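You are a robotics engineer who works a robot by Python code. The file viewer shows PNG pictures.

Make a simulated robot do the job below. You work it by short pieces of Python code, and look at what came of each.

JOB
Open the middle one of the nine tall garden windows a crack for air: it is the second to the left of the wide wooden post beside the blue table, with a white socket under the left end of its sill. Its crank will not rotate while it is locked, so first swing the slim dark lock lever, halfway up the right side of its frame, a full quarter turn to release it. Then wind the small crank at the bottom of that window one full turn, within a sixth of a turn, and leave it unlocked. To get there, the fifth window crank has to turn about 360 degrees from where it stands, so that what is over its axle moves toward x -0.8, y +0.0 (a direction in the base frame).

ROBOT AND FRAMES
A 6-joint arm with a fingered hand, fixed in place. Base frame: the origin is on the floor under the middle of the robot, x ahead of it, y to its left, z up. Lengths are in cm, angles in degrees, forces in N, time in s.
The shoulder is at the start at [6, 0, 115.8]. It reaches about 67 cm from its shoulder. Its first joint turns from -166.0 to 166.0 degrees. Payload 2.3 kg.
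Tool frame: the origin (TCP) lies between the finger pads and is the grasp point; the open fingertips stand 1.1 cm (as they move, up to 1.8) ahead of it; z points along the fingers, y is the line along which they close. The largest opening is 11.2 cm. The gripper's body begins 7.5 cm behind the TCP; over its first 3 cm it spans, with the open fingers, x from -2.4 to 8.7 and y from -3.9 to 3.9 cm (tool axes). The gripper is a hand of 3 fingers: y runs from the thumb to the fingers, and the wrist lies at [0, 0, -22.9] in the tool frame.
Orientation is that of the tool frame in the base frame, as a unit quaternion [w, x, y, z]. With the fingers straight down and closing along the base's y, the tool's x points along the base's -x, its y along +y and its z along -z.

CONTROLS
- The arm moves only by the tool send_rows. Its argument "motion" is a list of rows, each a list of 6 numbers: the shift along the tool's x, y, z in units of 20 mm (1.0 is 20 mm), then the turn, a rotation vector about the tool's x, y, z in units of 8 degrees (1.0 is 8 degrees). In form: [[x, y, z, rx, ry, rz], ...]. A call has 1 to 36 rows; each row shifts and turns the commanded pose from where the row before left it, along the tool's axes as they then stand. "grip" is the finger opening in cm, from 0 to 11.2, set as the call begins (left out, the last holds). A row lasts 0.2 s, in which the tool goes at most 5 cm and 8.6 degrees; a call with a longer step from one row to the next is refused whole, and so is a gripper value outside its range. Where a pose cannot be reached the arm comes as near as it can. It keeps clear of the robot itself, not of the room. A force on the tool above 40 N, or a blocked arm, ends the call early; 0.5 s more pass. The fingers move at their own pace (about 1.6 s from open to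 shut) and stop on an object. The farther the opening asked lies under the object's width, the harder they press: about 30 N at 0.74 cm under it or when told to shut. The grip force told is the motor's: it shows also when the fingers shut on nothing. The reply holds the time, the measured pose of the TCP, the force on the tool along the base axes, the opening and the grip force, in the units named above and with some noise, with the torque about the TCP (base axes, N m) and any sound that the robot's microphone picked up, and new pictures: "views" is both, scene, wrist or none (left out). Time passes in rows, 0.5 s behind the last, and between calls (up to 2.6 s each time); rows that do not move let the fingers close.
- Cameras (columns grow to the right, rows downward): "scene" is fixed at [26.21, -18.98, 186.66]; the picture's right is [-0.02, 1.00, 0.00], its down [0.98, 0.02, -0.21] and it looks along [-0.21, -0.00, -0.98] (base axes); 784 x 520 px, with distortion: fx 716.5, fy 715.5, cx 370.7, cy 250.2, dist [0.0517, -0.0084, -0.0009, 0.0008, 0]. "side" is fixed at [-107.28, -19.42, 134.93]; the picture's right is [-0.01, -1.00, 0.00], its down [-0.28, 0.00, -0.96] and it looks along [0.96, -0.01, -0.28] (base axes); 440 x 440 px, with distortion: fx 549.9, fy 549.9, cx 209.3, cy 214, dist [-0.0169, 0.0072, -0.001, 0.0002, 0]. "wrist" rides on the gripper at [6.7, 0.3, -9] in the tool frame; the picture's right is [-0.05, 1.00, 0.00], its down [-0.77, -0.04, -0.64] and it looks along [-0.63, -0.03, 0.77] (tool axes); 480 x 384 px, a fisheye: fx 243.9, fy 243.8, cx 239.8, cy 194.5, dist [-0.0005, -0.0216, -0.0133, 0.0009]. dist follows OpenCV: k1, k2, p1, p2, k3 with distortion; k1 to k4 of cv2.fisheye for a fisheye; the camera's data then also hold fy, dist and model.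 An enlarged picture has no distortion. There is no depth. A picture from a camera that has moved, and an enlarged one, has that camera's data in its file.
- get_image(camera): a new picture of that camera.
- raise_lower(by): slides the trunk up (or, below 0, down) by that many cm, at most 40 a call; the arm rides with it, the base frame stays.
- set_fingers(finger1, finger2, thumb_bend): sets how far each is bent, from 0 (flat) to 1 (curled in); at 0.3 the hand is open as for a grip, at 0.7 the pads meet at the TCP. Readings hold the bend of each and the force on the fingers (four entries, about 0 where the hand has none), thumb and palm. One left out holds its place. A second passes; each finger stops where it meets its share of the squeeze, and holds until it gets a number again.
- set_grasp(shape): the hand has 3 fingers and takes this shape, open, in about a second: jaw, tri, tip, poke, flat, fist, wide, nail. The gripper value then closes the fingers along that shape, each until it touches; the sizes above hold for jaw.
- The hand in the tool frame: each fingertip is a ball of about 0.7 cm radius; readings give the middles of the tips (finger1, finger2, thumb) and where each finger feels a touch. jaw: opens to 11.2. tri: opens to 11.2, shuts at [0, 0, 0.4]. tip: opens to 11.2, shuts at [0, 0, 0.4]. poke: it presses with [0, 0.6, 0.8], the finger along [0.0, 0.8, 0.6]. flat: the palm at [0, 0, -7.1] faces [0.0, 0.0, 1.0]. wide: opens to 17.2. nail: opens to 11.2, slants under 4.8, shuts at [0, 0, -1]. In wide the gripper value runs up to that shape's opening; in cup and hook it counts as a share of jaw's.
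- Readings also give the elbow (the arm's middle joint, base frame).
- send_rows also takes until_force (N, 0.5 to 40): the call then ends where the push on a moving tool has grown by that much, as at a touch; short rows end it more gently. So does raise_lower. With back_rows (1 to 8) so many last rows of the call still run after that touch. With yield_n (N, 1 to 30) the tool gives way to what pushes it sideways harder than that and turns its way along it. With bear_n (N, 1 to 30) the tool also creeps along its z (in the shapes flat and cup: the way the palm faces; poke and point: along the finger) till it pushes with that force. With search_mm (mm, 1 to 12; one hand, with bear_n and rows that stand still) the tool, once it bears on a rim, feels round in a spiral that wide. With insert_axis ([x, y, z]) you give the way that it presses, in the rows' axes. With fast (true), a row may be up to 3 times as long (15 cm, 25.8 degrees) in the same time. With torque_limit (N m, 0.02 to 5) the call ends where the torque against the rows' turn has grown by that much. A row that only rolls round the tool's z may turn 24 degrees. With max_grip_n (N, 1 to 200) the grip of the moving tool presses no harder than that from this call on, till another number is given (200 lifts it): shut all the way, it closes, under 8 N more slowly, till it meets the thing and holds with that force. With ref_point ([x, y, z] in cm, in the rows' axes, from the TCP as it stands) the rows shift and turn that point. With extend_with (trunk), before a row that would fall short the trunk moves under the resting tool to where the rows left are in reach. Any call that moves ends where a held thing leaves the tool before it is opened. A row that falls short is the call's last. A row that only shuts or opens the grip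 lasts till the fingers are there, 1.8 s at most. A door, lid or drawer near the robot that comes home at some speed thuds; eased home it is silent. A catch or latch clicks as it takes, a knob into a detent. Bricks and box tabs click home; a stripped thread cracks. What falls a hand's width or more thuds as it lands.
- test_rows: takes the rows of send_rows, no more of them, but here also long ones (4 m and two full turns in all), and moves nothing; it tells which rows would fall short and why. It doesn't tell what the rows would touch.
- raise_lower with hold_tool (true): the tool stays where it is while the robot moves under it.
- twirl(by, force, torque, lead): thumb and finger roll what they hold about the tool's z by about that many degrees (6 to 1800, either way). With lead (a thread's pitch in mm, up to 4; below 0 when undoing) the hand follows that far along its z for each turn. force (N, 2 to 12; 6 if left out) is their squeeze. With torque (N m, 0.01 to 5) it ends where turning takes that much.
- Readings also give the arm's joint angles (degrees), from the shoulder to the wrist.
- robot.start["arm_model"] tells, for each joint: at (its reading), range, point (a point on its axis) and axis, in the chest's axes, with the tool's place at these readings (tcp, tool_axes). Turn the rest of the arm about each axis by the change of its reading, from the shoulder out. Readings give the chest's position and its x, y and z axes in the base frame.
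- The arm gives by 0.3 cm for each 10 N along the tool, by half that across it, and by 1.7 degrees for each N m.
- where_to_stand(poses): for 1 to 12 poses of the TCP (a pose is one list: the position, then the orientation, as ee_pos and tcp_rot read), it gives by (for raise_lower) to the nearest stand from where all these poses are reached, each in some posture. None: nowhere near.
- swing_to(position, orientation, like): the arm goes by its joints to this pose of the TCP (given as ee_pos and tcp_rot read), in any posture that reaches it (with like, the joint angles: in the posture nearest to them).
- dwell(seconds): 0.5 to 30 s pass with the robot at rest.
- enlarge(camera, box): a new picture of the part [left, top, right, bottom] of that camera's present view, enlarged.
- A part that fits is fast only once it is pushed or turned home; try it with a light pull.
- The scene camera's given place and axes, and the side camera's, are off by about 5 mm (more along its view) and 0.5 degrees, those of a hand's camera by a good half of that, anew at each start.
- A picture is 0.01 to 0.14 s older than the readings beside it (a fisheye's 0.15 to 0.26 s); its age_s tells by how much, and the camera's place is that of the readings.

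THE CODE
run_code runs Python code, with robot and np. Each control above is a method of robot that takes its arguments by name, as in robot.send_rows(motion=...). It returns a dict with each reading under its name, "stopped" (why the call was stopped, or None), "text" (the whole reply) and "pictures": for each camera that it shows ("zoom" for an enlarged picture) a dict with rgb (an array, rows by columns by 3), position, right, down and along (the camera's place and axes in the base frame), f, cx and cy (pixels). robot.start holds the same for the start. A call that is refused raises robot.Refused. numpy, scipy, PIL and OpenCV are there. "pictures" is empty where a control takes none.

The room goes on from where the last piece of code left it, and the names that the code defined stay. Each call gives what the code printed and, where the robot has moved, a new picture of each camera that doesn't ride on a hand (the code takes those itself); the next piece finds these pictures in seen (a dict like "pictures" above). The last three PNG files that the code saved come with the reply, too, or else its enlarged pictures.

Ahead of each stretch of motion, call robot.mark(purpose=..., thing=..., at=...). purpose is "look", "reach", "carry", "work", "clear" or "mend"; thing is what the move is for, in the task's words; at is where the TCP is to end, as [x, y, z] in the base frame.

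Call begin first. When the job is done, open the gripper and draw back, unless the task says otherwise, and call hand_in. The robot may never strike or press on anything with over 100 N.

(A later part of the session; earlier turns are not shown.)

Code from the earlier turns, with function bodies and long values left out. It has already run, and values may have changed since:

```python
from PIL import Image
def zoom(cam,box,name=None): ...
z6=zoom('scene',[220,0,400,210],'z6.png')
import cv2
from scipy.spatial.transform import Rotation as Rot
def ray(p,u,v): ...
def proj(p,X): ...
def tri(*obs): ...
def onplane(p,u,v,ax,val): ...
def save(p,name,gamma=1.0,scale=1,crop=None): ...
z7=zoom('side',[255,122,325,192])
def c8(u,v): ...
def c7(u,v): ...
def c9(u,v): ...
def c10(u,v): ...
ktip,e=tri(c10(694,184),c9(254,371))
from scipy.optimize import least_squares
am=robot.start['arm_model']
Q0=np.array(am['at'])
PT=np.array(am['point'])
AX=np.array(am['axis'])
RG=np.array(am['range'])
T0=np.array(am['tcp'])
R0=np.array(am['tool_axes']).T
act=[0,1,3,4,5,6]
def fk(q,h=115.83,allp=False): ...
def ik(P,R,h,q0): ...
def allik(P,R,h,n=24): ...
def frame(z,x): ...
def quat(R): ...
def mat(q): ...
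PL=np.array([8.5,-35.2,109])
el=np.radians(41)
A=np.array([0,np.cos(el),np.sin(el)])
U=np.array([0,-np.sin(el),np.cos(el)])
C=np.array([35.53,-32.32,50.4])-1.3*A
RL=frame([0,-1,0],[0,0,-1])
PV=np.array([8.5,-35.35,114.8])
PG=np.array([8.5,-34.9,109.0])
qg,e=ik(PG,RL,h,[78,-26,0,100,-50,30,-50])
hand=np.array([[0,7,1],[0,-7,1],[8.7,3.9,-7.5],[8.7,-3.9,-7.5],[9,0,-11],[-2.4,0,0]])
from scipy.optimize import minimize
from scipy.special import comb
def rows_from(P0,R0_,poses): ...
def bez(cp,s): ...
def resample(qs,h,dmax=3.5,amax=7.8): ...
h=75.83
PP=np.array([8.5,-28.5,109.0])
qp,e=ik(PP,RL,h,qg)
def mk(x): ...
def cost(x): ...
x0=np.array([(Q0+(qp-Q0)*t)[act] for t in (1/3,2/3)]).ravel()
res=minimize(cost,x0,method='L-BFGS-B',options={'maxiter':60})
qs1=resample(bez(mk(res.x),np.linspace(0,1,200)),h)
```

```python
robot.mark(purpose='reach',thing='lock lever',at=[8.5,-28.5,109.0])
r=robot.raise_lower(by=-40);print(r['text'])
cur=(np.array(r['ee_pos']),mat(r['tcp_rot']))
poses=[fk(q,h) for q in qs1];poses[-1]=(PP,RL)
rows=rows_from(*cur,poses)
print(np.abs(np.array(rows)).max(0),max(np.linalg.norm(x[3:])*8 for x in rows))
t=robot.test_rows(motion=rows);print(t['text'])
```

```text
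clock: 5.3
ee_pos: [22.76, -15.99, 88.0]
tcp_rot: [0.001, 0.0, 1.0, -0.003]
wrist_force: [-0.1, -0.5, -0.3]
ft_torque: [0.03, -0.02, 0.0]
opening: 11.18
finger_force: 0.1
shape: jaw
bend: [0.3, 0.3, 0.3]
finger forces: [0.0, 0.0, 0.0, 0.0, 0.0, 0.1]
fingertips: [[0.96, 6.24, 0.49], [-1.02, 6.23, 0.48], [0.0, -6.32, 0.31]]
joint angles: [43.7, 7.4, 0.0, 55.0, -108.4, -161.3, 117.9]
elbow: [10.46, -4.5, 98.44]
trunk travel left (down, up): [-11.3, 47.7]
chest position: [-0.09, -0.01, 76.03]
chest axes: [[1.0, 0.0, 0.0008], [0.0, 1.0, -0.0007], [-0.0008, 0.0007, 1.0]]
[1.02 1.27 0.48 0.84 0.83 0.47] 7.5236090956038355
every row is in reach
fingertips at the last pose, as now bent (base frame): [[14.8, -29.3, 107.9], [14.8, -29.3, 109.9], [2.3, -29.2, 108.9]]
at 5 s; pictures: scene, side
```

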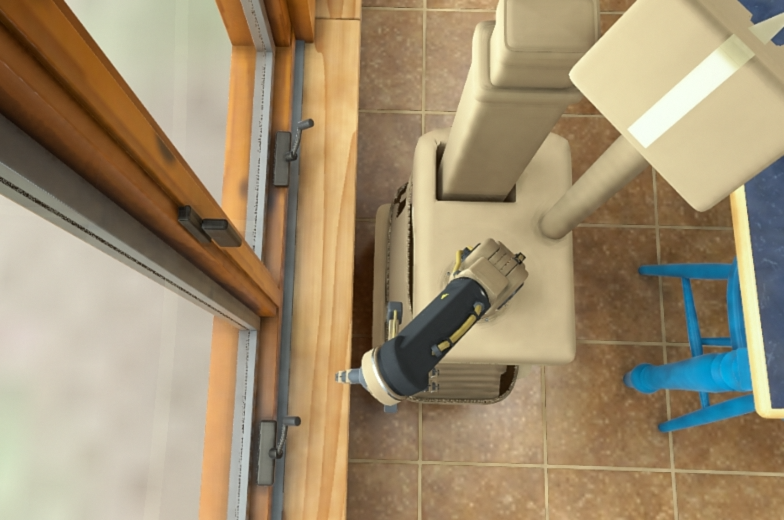

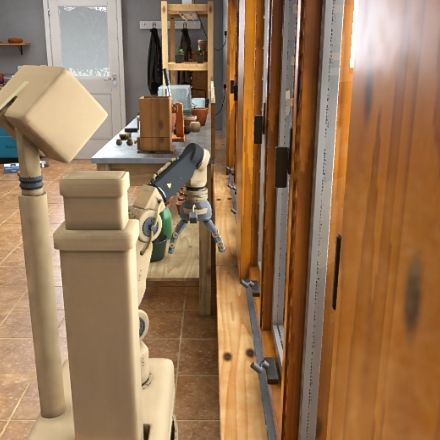

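```python
r=robot.send_rows(motion=rows,grip=5.0,views='wrist');print(r['text'])
cmd=(PP.copy(),RL.copy())
w1=r['pictures']['wrist'];print({a:b for a,b in w1.items() if a!='rgb'})
w1=robot.get_image(camera='wrist')['pictures']['wrist']
def overlay(p,pts,name,scale=2,gamma=0.8,crop=None):
    a=(255*(p['rgb']/255.)**gamma).astype(np.uint8)
    a=cv2.resize(a,None,fx=scale,fy=scale,interpolation=cv2.INTER_CUBIC)
    if len(pts):
      for u,v in proj(p,pts): cv2.circle(a,(int(round((u+.5)*scale-.5)),int(round((v+.5)*scale-.5))),3,(255,0,0),1)
    im=Image.fromarray(a)
    if crop: im=im.crop(crop)
    im.save(name)
lev=[[x,y,z] for x in (7.95,9.07) for y in (-34.03,-36.65) for z in (106.95,115.8)]
overlay(w1,lev,'w1.png')
```

```text
clock: 10.1
ee_pos: [8.59, -28.82, 108.94]
tcp_rot: [0.501, 0.5, 0.501, -0.499]
wrist_force: [0.2, 0.4, -0.1]
ft_torque: [-0.01, 0.0, -0.02]
opening: 4.99
finger_force: 0.1
shape: jaw
bend: [0.52, 0.52, 0.52]
finger forces: [0.0, 0.0, 0.0, 0.1, 0.1, 0.0]
fingertips: [[0.95, 3.22, 0.49], [-1.08, 3.18, 0.48], [-0.03, -3.37, 0.41]]
joint angles: [66.5, -35.2, 0.0, 97.5, -53.3, 41.6, -64.0]
elbow: [1.74, 9.98, 96.24]
joints allow a turn about the tool's z of: [230.0, -110.0]
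trunk travel left (down, up): [-11.3, 47.7]
chest position: [-0.12, 0.02, 76.04]
chest axes: [[1.0, 0.0, 0.0012], [0.0, 1.0, -0.0011], [-0.0012, 0.0011, 1.0]]
{'position': array([  9.08, -19.75, 102.28]), 'right': array([1.  , 0.  , 0.05]), 'down': array([-0.04,  0.63,  0.77]), 'along': array([-0.03, -0.77,  0.63]), 'f': 243.9, 'cx': 239.8, 'cy': 194.5, 'fy': 243.8, 'dist': array([-0.  , -0.02, -0.01,  0.  ]), 'model': 'fisheye', 'age_s': 0.209}
at 10 s; pictures: scene, side, w1.png
```

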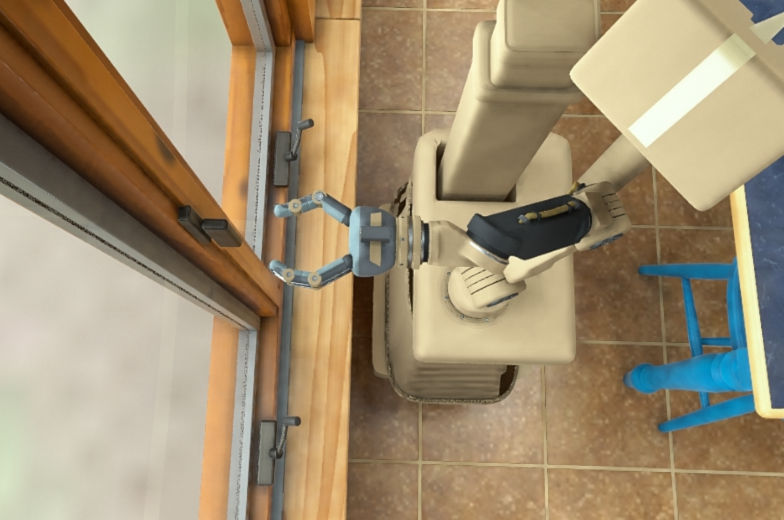

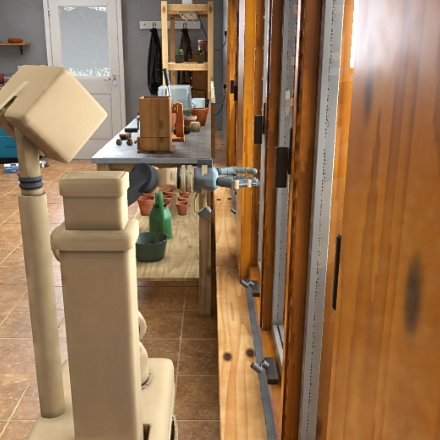

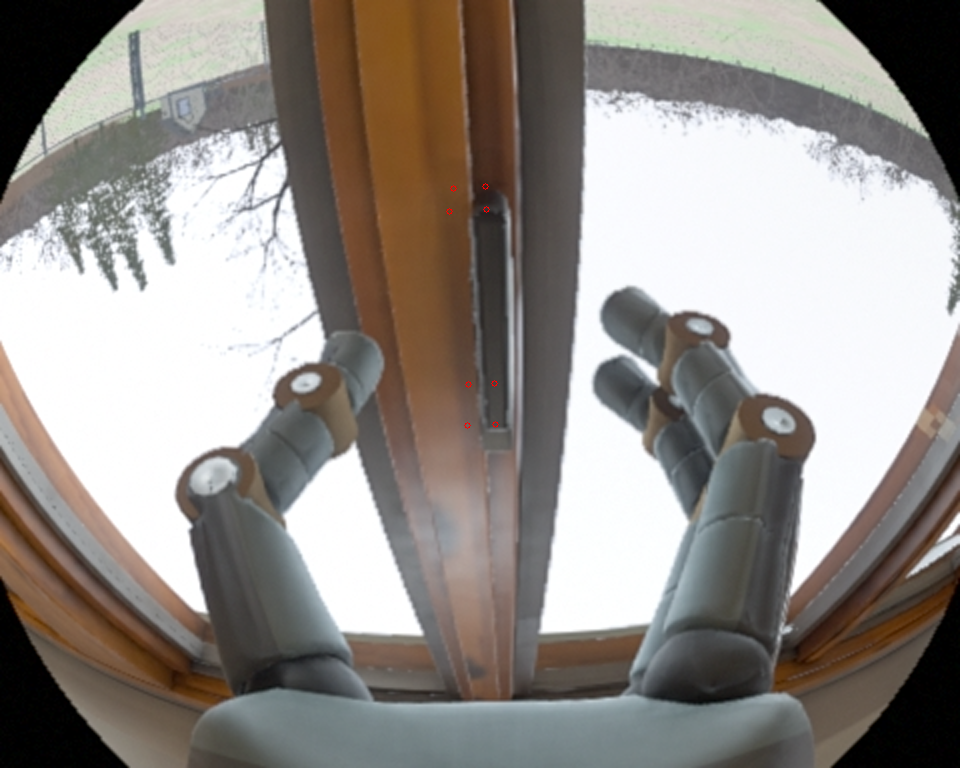

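```python
def tipsw(r): return np.array(r['ee_pos'])+np.array(r['fingertips'])@mat(r['tcp_rot']).T
tp=tipsw(r);print(tp)
def circ(p,pts,rad,name,scale=2,gamma=.8,crop=None,extra=[]):
    a=(255*(p['rgb']/255.)**gamma).astype(np.uint8)
    a=cv2.resize(a,None,fx=scale,fy=scale,interpolation=cv2.INTER_CUBIC)
    for X in pts:
        d=X-p['position'];d/=np.linalg.norm(d);e1=np.cross(d,[.3,.5,.8]);e1/=np.linalg.norm(e1);e2=np.cross(d,e1)
        ring=[X+rad*(np.cos(t)*e1+np.sin(t)*e2) for t in np.linspace(0,6.283,30)]
        cv2.polylines(a,[np.round((proj(p,ring)+.5)*scale-.5).astype(np.int32)],True,(255,0,0),1)
    for X in extra:
        u,v=(proj(p,X)[0]+.5)*scale-.5;cv2.circle(a,(int(round(u)),int(round(v))),3,(0,255,0),1)
    im=Image.fromarray(a)
    if crop: im=im.crop(crop)
    im.save(name)
za=zoom('scene',[190,190,330,290]);circ(za,tp,.7,'a.png',1.5,extra=lev)
zb=zoom('side',[225,135,300,210]);circ(zb,tp,.7,'b.png',2,extra=lev)
zc=zoom('wrist',[140,70,360,246]);circ(zc,tp,.7,'c.png',2,gamma=.6,extra=lev);print(zc['rgb'].shape)
```

```text
[[ 11.81 -29.3  107.99]
 [ 11.77 -29.29 110.02]
 [  5.22 -29.24 108.97]]
(480, 480, 3)
at 10 s; pictures: a.png, b.png, c.png
```

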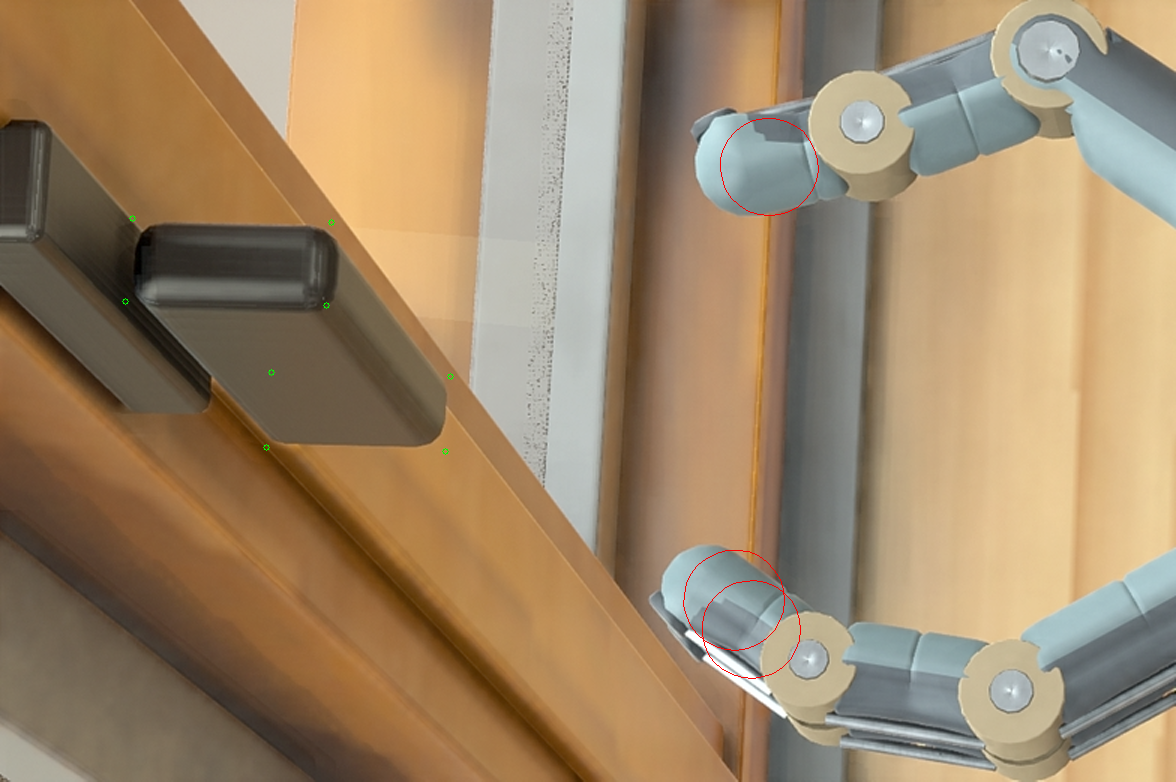

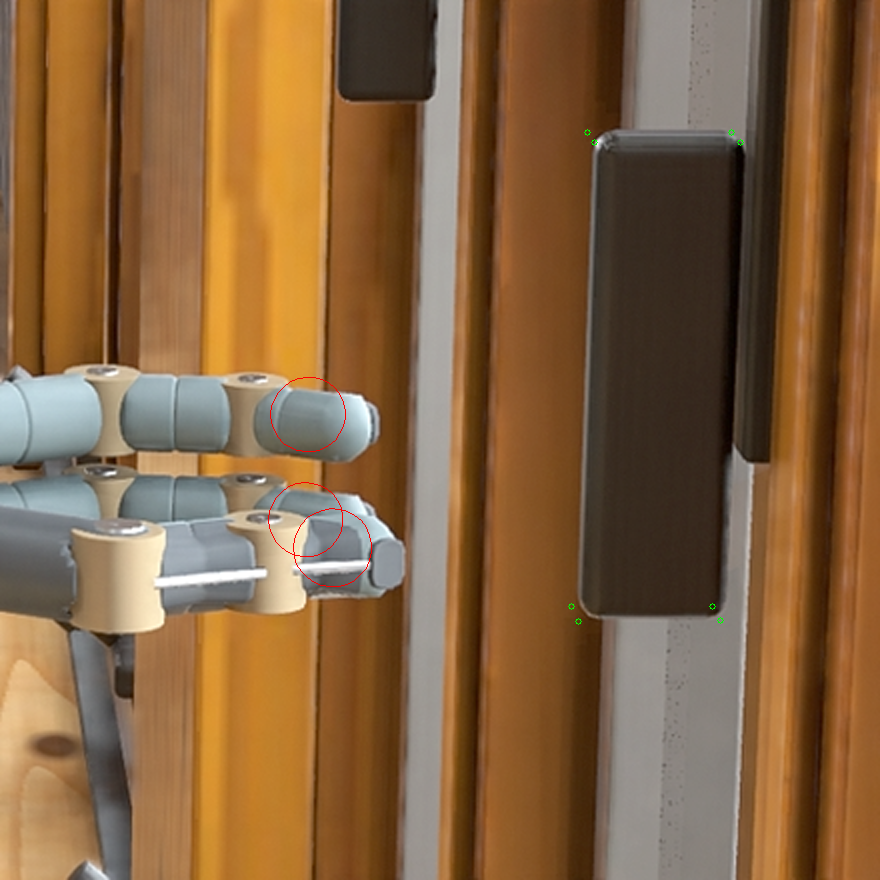

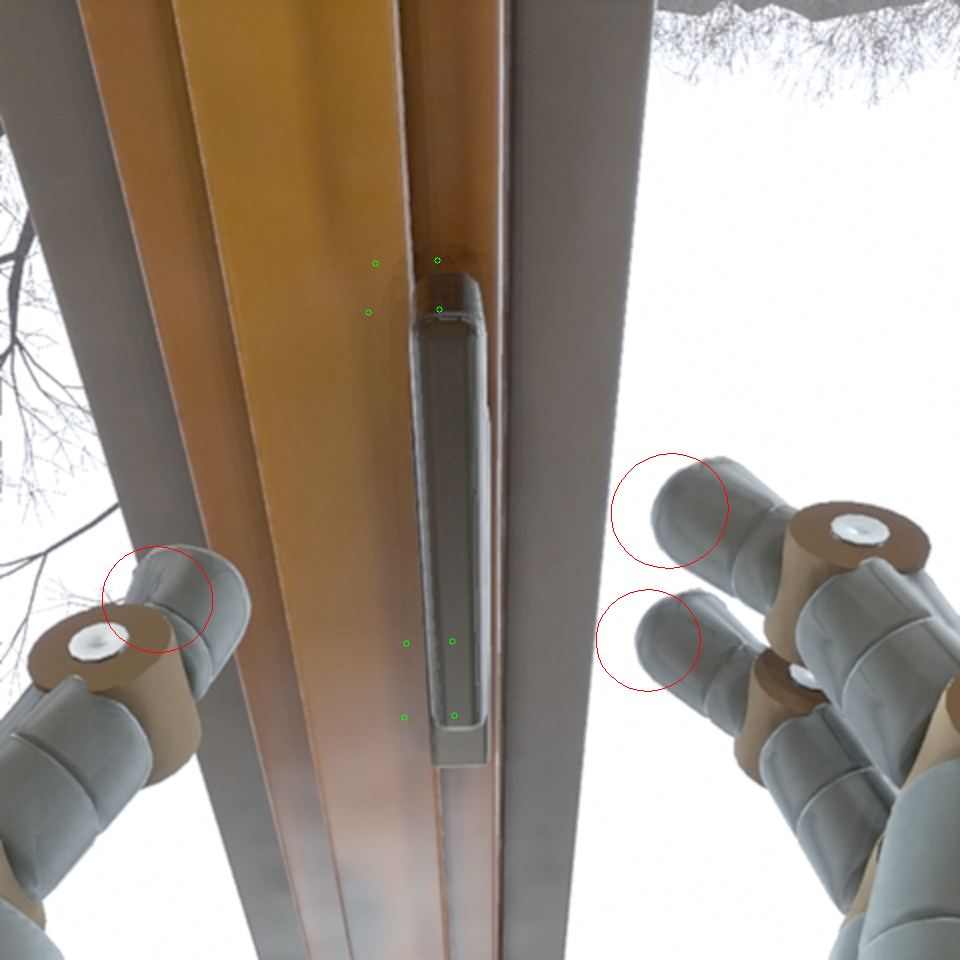

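```python
def pose(r): return np.array(r['ee_pos'],float),mat(r['tcp_rot'])
def line(P0,R0_,P1,R1,n,ease=True):
    w=Rot.from_matrix(R0_.T@R1).as_rotvec();out=[]
    for k in range(1,n+1):
        s=k/n
        if ease: s=np.sin(s*np.pi/2)
        out.append((P0+(P1-P0)*s,R0_@Rot.from_rotvec(w*s).as_matrix()))
    return out
def brief(r):
    for k in ('stopped','ee_pos','tcp_rot','wrist_force','ft_torque','opening','finger_force','finger forces','fingertips','joint angles'): print(k,r.get(k))
    for l in r['text'].split('\n'):
        if any(w in l for w in('sound','click','heard','touch','short')): print('>>',l)
PG=np.array([8.6,-34.55,109.1])
robot.mark(purpose='reach',thing='lock lever',at=list(PG))
P,R=pose(r)
rows=rows_from(P,RL,line(P,RL,PG,RL,5))
r=robot.send_rows(motion=rows,grip=3.2);brief(r)
r=robot.send_rows(motion=[[0]*6],grip=0,max_grip_n=15);print(r['text'])
za=zoom('scene',[170,180,310,280]);save(za,'a.png',.8)
zb=zoom('side',[235,135,310,210]);save(zb,'b.png',.8)
```

```text
stopped None
ee_pos [8.48, -34.51, 108.99]
tcp_rot [0.5, 0.501, 0.501, -0.498]
wrist_force [-0.3, -1.0, -0.3]
ft_torque [0.01, 0.01, 0.02]
opening 3.18
finger_force 0.0
finger forces [0.1, 0.0, 0.0, 0.1, 0.0, 0.1]
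fingertips [[1.02, 2.22, 0.42], [-1.0, 2.14, 0.44], [-0.02, -2.32, 0.42]]
joint angles [77.5, -23.4, 0.0, 90.9, -37.2, 29.7, -70.4]
clock: 13.3
ee_pos: [8.49, -34.54, 109.0]
tcp_rot: [0.5, 0.5, 0.501, -0.498]
wrist_force: [1.6, -1.0, 0.4]
mean force: [0.04, -0.08, 0.07]
ft_torque: [-0.01, 0.03, 0.04]
opening: 0.8
finger_force: 14.9
shape: jaw
bend: [0.67, 0.67, 0.68]
finger forces: [7.0, 7.0, 0.1, 0.1, 14.2, 0.0]
fingertips: [[1.0, 1.07, 0.32], [-1.02, 1.07, 0.44], [-0.01, -1.06, 0.34]]
touch: [[0.97, 0.66, 0.38], [-0.96, 0.7, 0.36], [0.01, -0.5, 0.26]]
joint angles: [77.5, -23.4, 0.0, 90.9, -37.1, 29.6, -70.4]
elbow: [4.45, 6.42, 98.19]
joints allow a turn about the tool's z of: [240.0, -100.0]
trunk travel left (down, up): [-11.3, 47.7]
chest position: [-0.12, -0.01, 76.04]
chest axes: [[1.0, 0.0, 0.0012], [0.0, 1.0, -0.0007], [-0.0012, 0.0007, 1.0]]
at 13 s; pictures: scene, side, a.png, b.png
```

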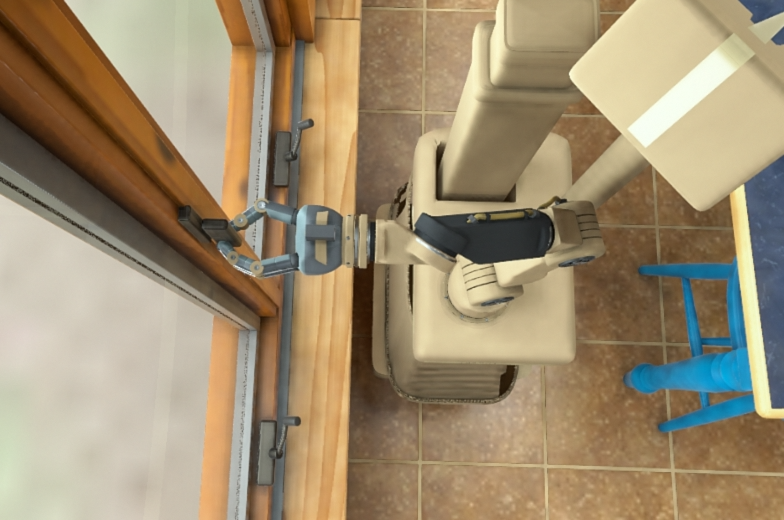

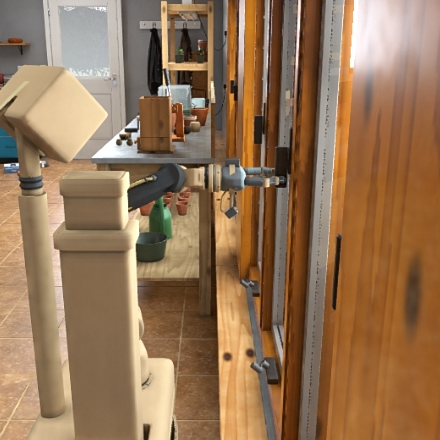

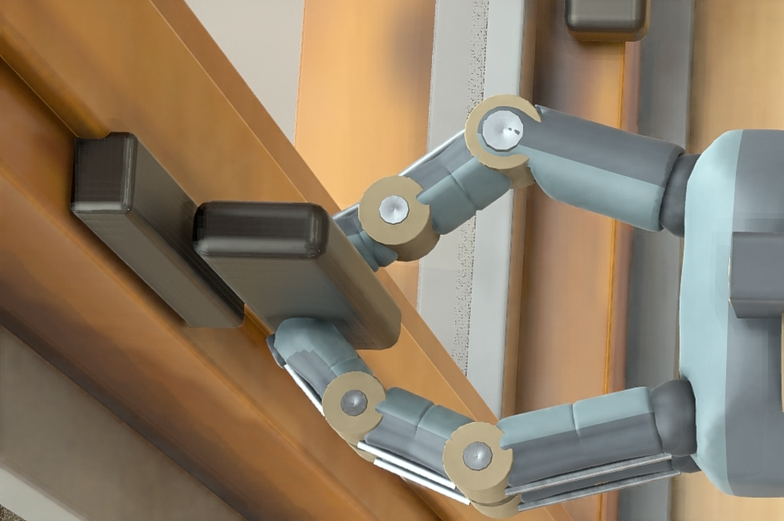

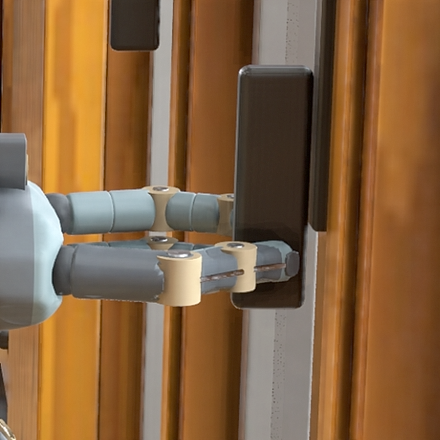

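```python
robot.mark(purpose='work',thing='lock lever',at=[14.5,-34.55,115.0])
r=robot.send_rows(motion=[[0,0,0,0,0,0.4]]*4,ref_point=[-6.0,0,0],until_force=8);print(r['text'])
za=zoom('scene',[170,180,310,280]);save(za,'a.png',.8)
```

```text
clock: 14.5
ee_pos: [8.71, -34.52, 109.01]
tcp_rot: [0.519, 0.521, 0.479, -0.48]
wrist_force: [-5.0, -0.1, 0.8]
ft_torque: [0.02, 0.03, -0.06]
opening: 0.8
finger_force: 15.3
shape: jaw
bend: [0.7, 0.68, 0.67]
finger forces: [4.4, 6.0, 0.0, 0.1, 16.0, 0.1]
fingertips: [[0.96, 0.77, 0.25], [-0.93, 1.02, 0.34], [-0.06, -1.19, 0.39]]
touch: [[0.92, 0.41, 0.27], [-1.0, 0.58, 0.39], [0.04, -0.77, 0.43]]
joint angles: [75.3, -23.2, 0.0, 90.9, -42.6, 30.9, -61.7]
elbow: [4.49, 6.26, 98.16]
joints allow a turn about the tool's z of: [230.0, -110.0]
trunk travel left (down, up): [-11.5, 47.5]
chest position: [-0.21, 0.12, 76.08]
chest axes: [[1.0, 0.0, 0.0026], [0.0, 1.0, -0.0009], [-0.0026, 0.0009, 1.0]]
stopped in row 3: the force on the tool changed by as much as was asked; the commanded pose now lies on the row's line, as far along as the tool got
at 14 s; pictures: scene, side, a.png
```

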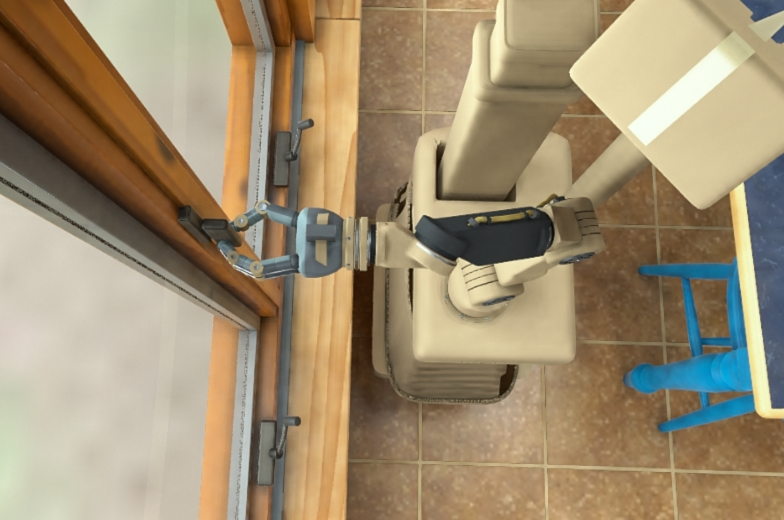

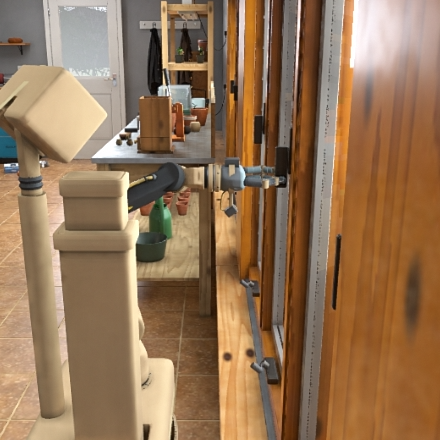

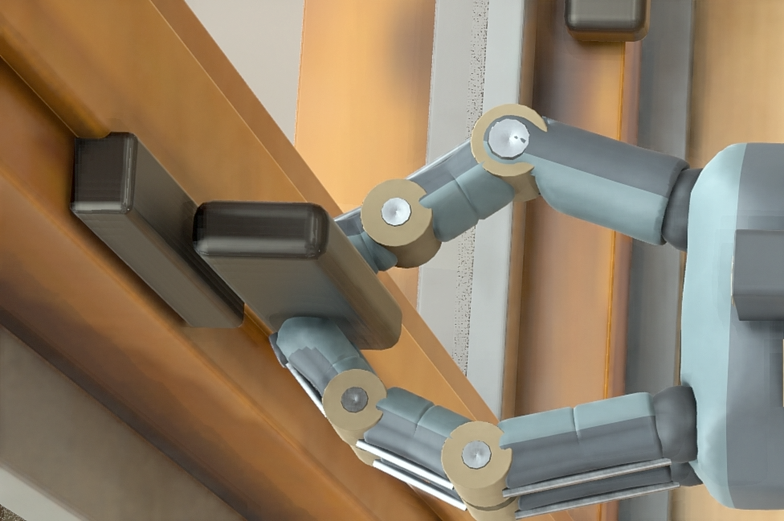

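```python
P,R=pose(r)
G0=np.array([8.5,-34.54,109.0]);PV=np.array([8.5,-34.95,115.0])
def out_pose(t,fr=0.0):
    rr=Rot.from_rotvec([np.radians(t),0,0]).as_matrix();r2=Rot.from_rotvec([np.radians(t*fr),0,0]).as_matrix()
    return PV+rr@(G0-PV),r2@RL
Pc=P+np.array([0.08,0,0])
rows=rows_from(Pc,R,[(G0,RL)]+[out_pose(t) for t in (3,6,9,12)])
r=robot.send_rows(motion=rows,until_force=9);print(r['text'])
zb=zoom('side',[235,135,310,210]);save(zb,'b.png',.8)
```

```text
clock: 15.8
ee_pos: [8.53, -33.38, 109.23]
tcp_rot: [0.499, 0.501, 0.504, -0.496]
wrist_force: [0.0, -2.2, -1.5]
ft_torque: [0.1, -0.01, 0.02]
opening: 0.79
finger_force: 14.9
shape: jaw
bend: [0.68, 0.67, 0.67]
finger forces: [7.2, 6.4, 0.0, 0.0, 13.6, 0.1]
fingertips: [[0.96, 1.02, 0.39], [-0.93, 1.02, 0.34], [-0.05, -1.16, 0.26]]
touch: [[1.03, 0.59, 0.42], [-1.05, 0.65, 0.38], [0.03, -0.61, 0.34]]
joint angles: [76.2, -25.5, 0.0, 91.4, -38.1, 32.3, -71.3]
elbow: [4.34, 6.59, 98.09]
joints allow a turn about the tool's z of: [240.0, -100.0]
trunk travel left (down, up): [-11.5, 47.5]
chest position: [-0.11, -0.03, 76.06]
chest axes: [[1.0, 0.0, 0.0012], [0.0, 1.0, -0.0002], [-0.0012, 0.0002, 1.0]]
at 16 s; pictures: scene, side, b.png
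```

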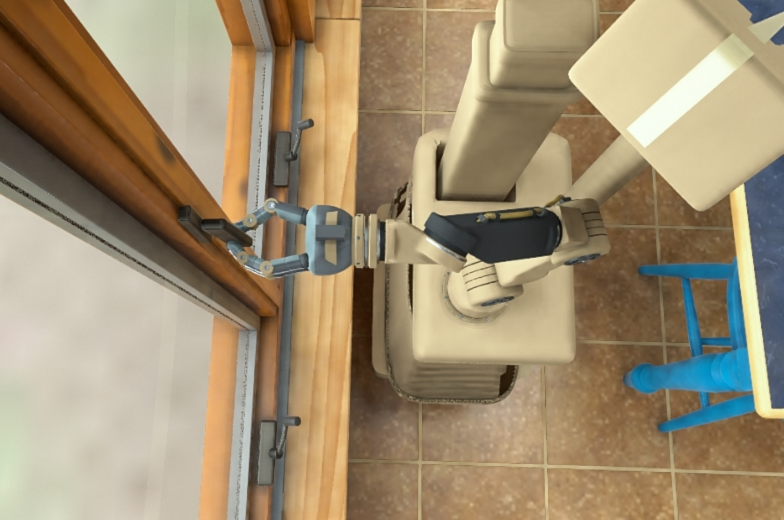

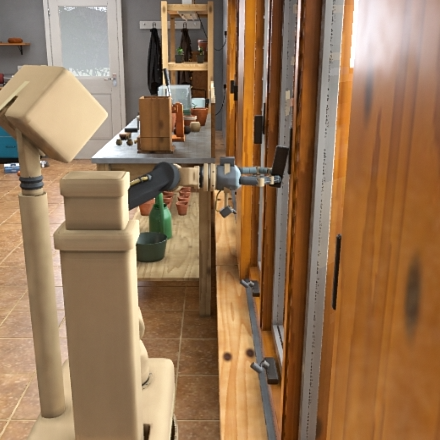

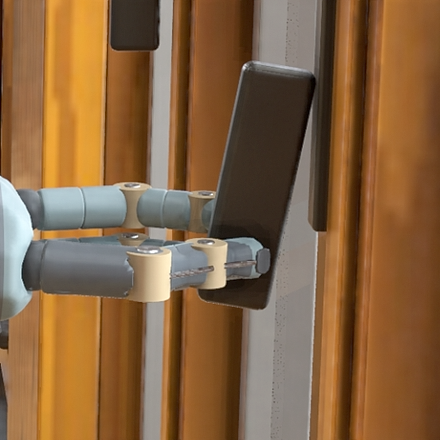

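```python
zb2=zoom('side',[245,135,315,205]);save(zb2,'b.png',.7,2)
off=np.array([0,0.4,0.17])
bef=np.array([onplane(z7,u/2,v/2,0,7.6) for u,v in [(260,305),(423,305),(243,826),(402,826)]])+off
aft=np.array([onplane(zb,u,v,0,7.6) for u,v in [(245,59.5),(319,71.5),(196,297),(266,311)]])+off
a=bef[:,1]+1j*bef[:,2];b=aft[:,1]+1j*aft[:,2]
e=np.sum((b-b.mean())*np.conj(a-a.mean()));e/=abs(e)
pv=(b.mean()-e*a.mean())/(1-e);print(bef,aft,np.degrees(np.angle(e)),pv)
```

```text
[[  7.6  -33.59 116.2 ]
 [  7.6  -36.32 116.2 ]
 [  7.6  -33.61 107.24]
 [  7.6  -36.33 107.23]] [[  7.6  -33.82 116.44]
 [  7.6  -36.49 116.01]
 [  7.6  -32.32 107.7 ]
 [  7.6  -34.91 107.17]] 10.015183667847133 (-35.306724868094626+115.07745813788108j)
at 16 s; pictures: b.png
```

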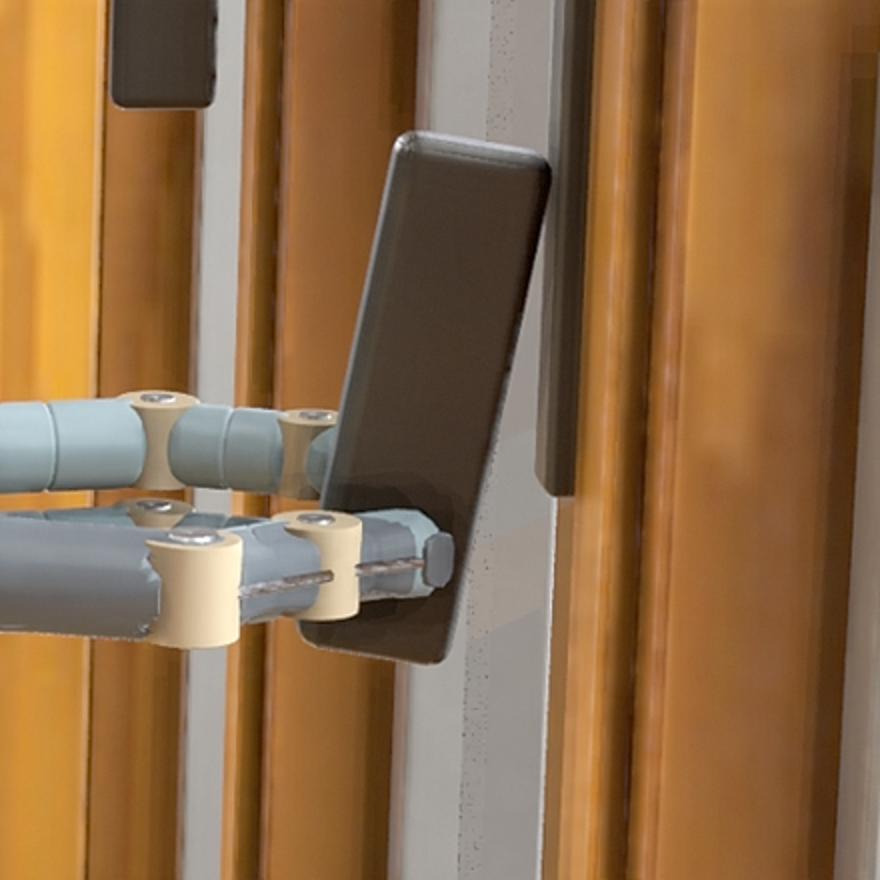

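```python
P,R=pose(r)
PV=np.array([P[0],-35.15,115.08]);K=P+0.35*RL[:,2]
def arc(t): return PV+Rot.from_rotvec([np.radians(t),0,0]).apply(K-PV)-0.35*RL[:,2],RL
ts=list(np.arange(6,73,6))+[76,79,82,84,86]
rows=rows_from(P,RL,[arc(t) for t in ts])
print(robot.test_rows(motion=rows)['text'])
robot.mark(purpose='work',thing='lock lever',at=[float(v) for v in arc(82)[0]])
r=robot.send_rows(motion=rows,until_force=9);print(r['text'])
zb2=zoom('side',[235,120,310,195]);save(zb2,'b.png',.7,2)
```

```text
every row is in reach
fingertips at the last pose, as now bent (base frame): [[9.6, -29.2, 115.1], [9.6, -29.2, 117.1], [7.5, -29.1, 116.1]]
clock: 20.4
ee_pos: [8.56, -28.78, 115.61]
tcp_rot: [0.501, 0.5, 0.502, -0.498]
wrist_force: [-2.0, -1.2, 1.7]
ft_torque: [-0.01, -0.01, 0.01]
opening: 0.8
finger_force: 14.8
shape: jaw
bend: [0.67, 0.69, 0.68]
finger forces: [5.8, 8.9, 0.0, 0.0, 15.0, 0.0]
fingertips: [[0.97, 1.1, 0.43], [-1.0, 0.94, 0.32], [0.0, -0.97, 0.29]]
touch: [[1.01, 0.6, 0.39], [-0.68, 0.66, 0.38], [-0.05, -0.6, 0.33]]
joint angles: [65.8, -22.5, 0.0, 66.5, -47.5, 59.4, -84.7]
elbow: [3.51, 5.56, 98.14]
joints allow a turn about the tool's z of: [250.0, -80.0]
trunk travel left (down, up): [-11.5, 47.5]
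chest position: [-0.06, 0.15, 76.01]
chest axes: [[1.0, -0.0001, 0.0019], [0.0001, 1.0, -0.001], [-0.0019, 0.001, 1.0]]
stopped in row 17: the force on the tool changed by as much as was asked; the commanded pose now lies on the row's line, as far along as the tool got
at 20 s; pictures: scene, side, b.png
```

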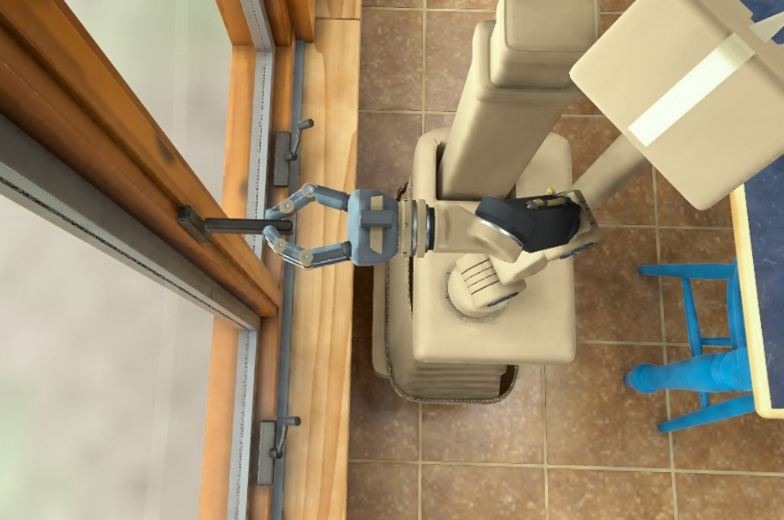

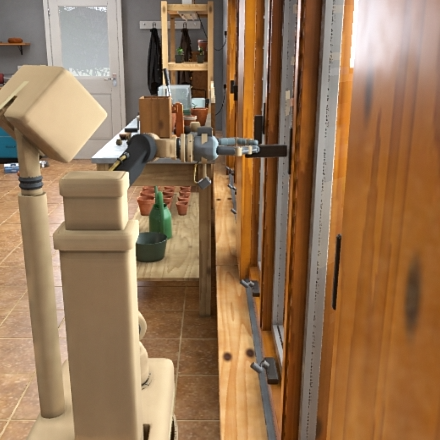

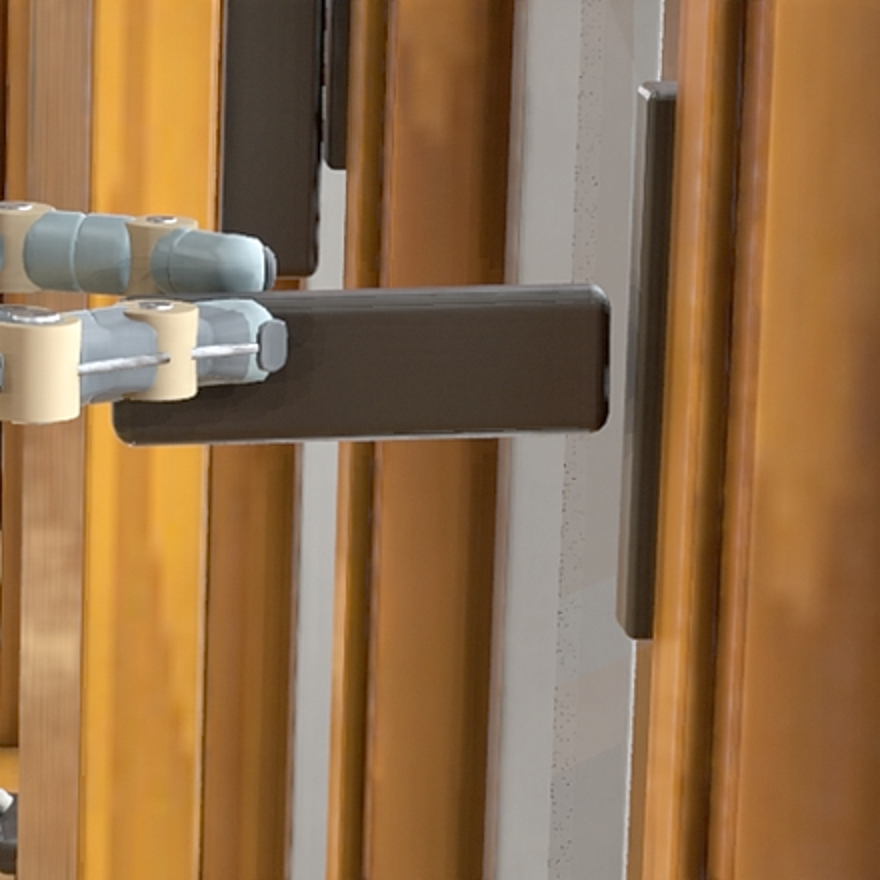

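```python
def edge_angle(z,u0,u1,v0,v1,sign):
    g=z['rgb'].astype(float).sum(2);pts=[]
    for u in range(u0,u1,3):
        col=cv2.GaussianBlur(g[:,u-1:u+2].mean(1)[:,None],(1,3),0)[:,0]
        d=np.diff(col[v0:v1])*sign;k=int(np.argmax(d))
        if 0<k<len(d)-1:
            dd=(d[k-1]-d[k+1])/(2*(d[k-1]-2*d[k]+d[k+1]));pts.append(onplane(z,u,v0+k+.5+dd,0,7.6))
    pts=np.array(pts);m=np.polyfit(pts[:,1],pts[:,2],1);res=pts[:,2]-np.polyval(m,pts[:,1]);ok=np.abs(res)<np.percentile(np.abs(res),75)
    m=np.polyfit(pts[ok,1],pts[ok,2],1);return 90+np.degrees(np.arctan(m[0]))
print('lever angle',edge_angle(zb2,75,290,208,230,1),edge_angle(zb2,150,290,135,152,-1))
# crank estimate, corrected with the fingertip check
for hh in (76,71,66):
  for nm,xx in (('cam up',U),('cam -x',[-1,0,0]),('cam +x',[1,0,0])):
    R=frame(-A,xx);q=np.array([30,60,0,90,-100,50,{'cam up':-137,'cam -x':-47,'cam +x':133}[nm]],float);Q=[];E=[]
    for t in np.radians(np.arange(0,361,30)):
        q,e=ik(C+np.array([0,.4,.2])+6*(np.cos(t)*np.array([-1,0,0])-np.sin(t)*U),R,hh,q);Q.append(q);E.append(e)
    print(hh,nm,np.min(Q,0).round(),np.max(Q,0).round(),round(max(E),2))
```

```text
lever angle 88.28965565346121 88.72640845705276
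76 cam up [  21.   56.    0.   64. -128.   45. -162.] [  36.   77.    0.  109.  -88.   53. -114.] 0.0
76 cam -x [  21.   56.    0.   64. -128.   45.  -72.] [ 36.  77.   0. 109. -88.  53. -24.] 0.0
76 cam +x [  21.   56.    0.   64. -128.   45.  108.] [ 36.  77.   0. 109. -88.  53. 156.] 0.0
71 cam up [  21.   45.    0.   71. -121.   44. -169.] [  36.   66.    0.  114.  -84.   55. -120.] 0.0
71 cam -x [  21.   45.    0.   71. -121.   44.  -79.] [ 36.  66.   0. 114. -84.  55. -30.] 0.0
71 cam +x [  21.   45.    0.   71. -121.   44.  101.] [ 36.  66.   0. 114. -84.  55. 150.] 0.0
66 cam up [  21.   36.    0.   74. -112.   44. -172.] [  36.   57.    0.  117.  -82.   57. -131.] 0.71
66 cam -x [  21.   36.    0.   73. -112.   44.  -89.] [ 36.  57.   0. 117. -79.  57. -41.] 0.0
66 cam +x [  21.   36.    0.   73. -112.   44.   91.] [ 36.  57.   0. 117. -79.  57. 139.] 0.0
at 20 s; pictures: none, as the robot has not moved
```

```python
h=76.03
P,R=pose(r);qn=np.array(r['joint angles'])
RC=frame(-A,-U)
off=np.array([0.0,0.4,0.17])
KT=ktip+off
KG=KT-1.0*A
PRE=KG+4.5*A
Pst=P+np.array([0,0,0.2])
def cart_path(cp,R0_,R1,n=200,s0=0.1,s1=0.9):
    w=Rot.from_matrix(R0_.T@R1).as_rotvec();out=[]
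    for s_,X in zip(np.linspace(0,1,n),bez(np.array(cp),np.linspace(0,1,n))):
        u=np.clip((s_-s0)/(s1-s0),0,1);u=u*u*(3-2*u)
        out.append((X,R0_@Rot.from_rotvec(w*u).as_matrix()))
    return out
def pick(ps,steps):
    L=np.r_[0,np.cumsum([np.linalg.norm(b[0]-a[0]) for a,b in zip(ps[:-1],ps[1:])])]
    t=np.cumsum(steps)/np.sum(steps)*L[-1]
    return [ps[min(len(ps)-1,int(np.argmin(np.abs(L-x))))] for x in t]
ps=cart_path([Pst,Pst+[0,0.5,-14],[33,-27,100],PRE+[1,6,12],PRE],RL,RC,600)
path2=pick(ps,[1,2,3]+[3.8]*17+[3,2,1])
q=qn.copy()
for X,Rr in path2:
    q,e=ik(X,Rr,h,q);print(X.round(1),q.round(),round(e,2),fk(q,h,True)[3].round(),fk(q,h,True)[5].round())
rows=rows_from(P,RL,path2)
print(robot.test_rows(motion=rows)['text'])
Cc=KG+np.array([6.02,0,0])
circ_p=[(Cc+6.02*(np.cos(t)*np.array([-1,0,0])-np.sin(t)*U),RC) for t in np.radians(np.arange(0,361,30))]
print(robot.test_rows(motion=rows_from(P,RL,path2+circ_p))['text'])
```

```text
[  8.6 -28.7 114.9] [ 66. -25.   0.  71. -48.  57. -82.] 0.0 [ 3.  6. 98.] [  9.  -6. 115.]
[  8.9 -28.7 113.2] [ 64. -28.   0.  79. -53.  53. -75.] 0.0 [ 2.  7. 98.] [  9.  -6. 113.]
[  9.9 -28.5 110.6] [ 55. -32.   0.  91. -67.  53. -61.] 0.0 [ 1.  8. 97.] [ 10.  -6. 111.]
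[ 11.8 -28.3 107.7] [ 43. -34.   0. 100. -84.  60. -48.] 0.0 [-1.  7. 97.] [ 12.  -5. 108.]
[ 13.9 -28.1 105.1] [ 34. -33.   0. 105. -95.  70. -41.] 0.0 [-2.  5. 97.] [ 14.  -5. 106.]
[ 16.1 -27.8 102.5] [  26.  -30.    0.  108. -100.   77.  -37.] 0.0 [-2.  4. 97.] [ 16.  -5. 105.]
[ 18.2 -27.5  99.8] [  22.  -27.    0.  110. -102.   82.  -34.] 0.0 [-1.  3. 98.] [ 18.  -5. 103.]
[ 20.2 -27.3  97.1] [  19.  -23.    0.  111. -102.   85.  -30.] 0.0 [ 0.  2. 98.] [ 20.  -5. 102.]
[ 22.1 -27.   94.2] [  17.  -19.    0.  112. -100.   86.  -26.] 0.0 [ 2.  1. 99.] [ 22.  -5. 100.]
[ 23.8 -26.8  91.2] [ 16. -15.   0. 114. -98.  86. -21.] 0.0 [ 3.  1. 99.] [24. -5. 99.]
[ 25.2 -26.5  88.1] [ 16. -11.   0. 115. -95.  84. -16.] 0.0 [ 5.  0. 99.] [25. -5. 97.]
[ 26.5 -26.4  84.9] [ 16.  -7.   0. 116. -92.  80. -11.] 0.0 [ 6. -0. 99.] [27. -6. 95.]
[ 27.5 -26.2  81.7] [ 16.  -3.   0. 118. -90.  77.  -5.] 0.0 [ 8. -1. 99.] [28. -6. 93.]
[ 28.4 -26.1  78.3] [ 17.   2.   0. 120. -89.  72.   1.] 0.0 [10. -1. 99.] [28. -7. 90.]
[ 29.  -26.1  74.9] [ 17.   7.   0. 121. -88.  67.   8.] 0.0 [11. -2. 98.] [29. -7. 88.]
[ 29.5 -26.2  71.5] [ 18.  12.   0. 123. -89.  62.  16.] 0.0 [13. -2. 98.] [29. -8. 85.]
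[ 29.8 -26.3  68.1] [ 19.  17.   0. 124. -91.  58.  24.] 0.0 [15. -3. 97.] [30. -8. 82.]
[ 29.9 -26.6  64.8] [ 21.  23.   0. 125. -96.  54.  33.] 0.0 [17. -4. 96.] [30. -9. 79.]
[ 30.  -27.   61.4] [  22.   31.    0.  124. -102.   52.   43.] 0.0 [19. -5. 94.] [ 30. -10.  76.]
[ 29.9 -27.6  57.9] [  23.   38.    0.  123. -110.   52.   52.] 0.0 [21. -7. 92.] [ 30. -10.  73.]
[ 29.7 -28.3  55.4] [  25.   45.    0.  122. -116.   52.   58.] 0.0 [22. -8. 90.] [ 30. -11.  70.]
[ 29.6 -28.9  53.7] [  26.   49.    0.  120. -120.   52.   62.] 0.0 [23. -8. 89.] [ 30. -12.  69.]
[ 29.5 -29.3  52.9] [  27.   51.    0.  119. -122.   52.   63.] 0.0 [23. -9. 88.] [ 29. -12.  68.]
every row is in reach
fingertips at the last pose, as now bent (base frame): [[30.4, -28.6, 51.7], [30.2, -29.9, 53.2], [28.3, -29.2, 52.5]]
every row is in reach
fingertips at the last pose, as now bent (base frame): [[30.4, -32.0, 48.7], [30.2, -33.3, 50.3], [28.3, -32.6, 49.5]]
at 20 s; pictures: scene, side
```

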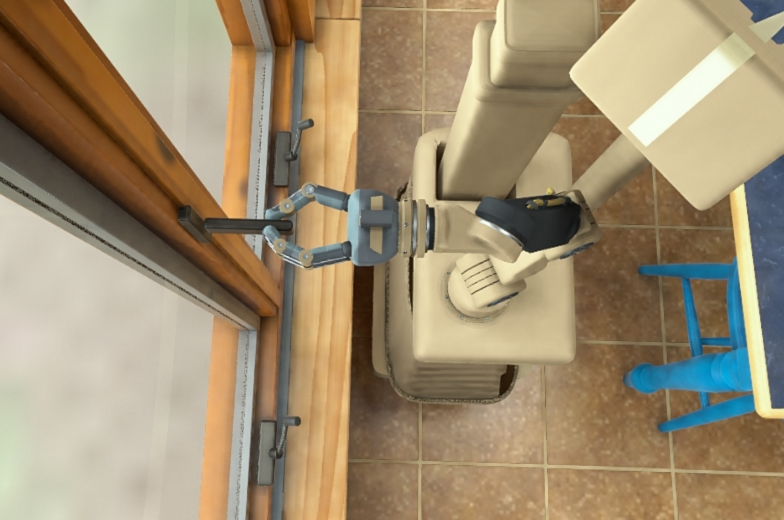

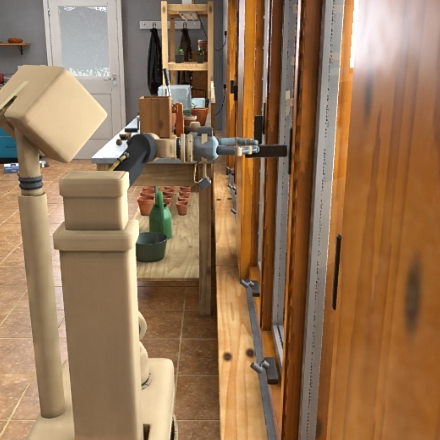

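```python
robot.mark(purpose='work',thing='lock lever',at=[float(v) for v in Pst])
r=robot.send_rows(motion=[[-0.11,0,0,0,0,0]]);brief(r)
robot.mark(purpose='clear',thing='lock lever',at=[float(v) for v in Pst])
r=robot.send_rows(motion=[[0]*6],grip=5.0);brief(r)
zb2=zoom('side',[235,120,310,195]);save(zb2,'b.png',.7,2)
print('lever angle',edge_angle(zb2,75,290,203,230,1))
```

```text
stopped None
ee_pos [8.44, -28.68, 115.67]
tcp_rot [0.5, 0.501, 0.503, -0.497]
wrist_force [-3.2, -0.3, -2.1]
ft_torque [0.03, -0.05, 0.01]
opening 0.81
finger_force 14.7
finger forces [6.0, 7.4, 0.0, 0.1, 15.3, 0.0]
fingertips [[0.97, 1.1, 0.43], [-1.0, 0.94, 0.32], [0.0, -0.97, 0.29]]
joint angles [65.7, -21.8, 0.0, 65.0, -47.5, 60.5, -85.6]
>> touch: [[1.07, 0.63, 0.35], [-0.74, 0.52, 0.34], [-0.04, -0.58, 0.32]]
stopped None
ee_pos [8.7, -28.73, 115.65]
tcp_rot [0.499, 0.5, 0.503, -0.497]
wrist_force [0.5, 0.2, -0.1]
ft_torque [0.04, 0.0, -0.01]
opening 4.93
finger_force 0.1
finger forces [0.0, 0.0, 0.1, 0.0, 0.0, 0.0]
fingertips [[1.0, 3.12, 0.41], [-1.04, 3.21, 0.42], [-0.02, -3.23, 0.3]]
joint angles [65.8, -21.8, 0.0, 64.9, -47.4, 60.4, -85.7]
lever angle 89.47031574418092
at 22 s; pictures: scene, side, b.png
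```

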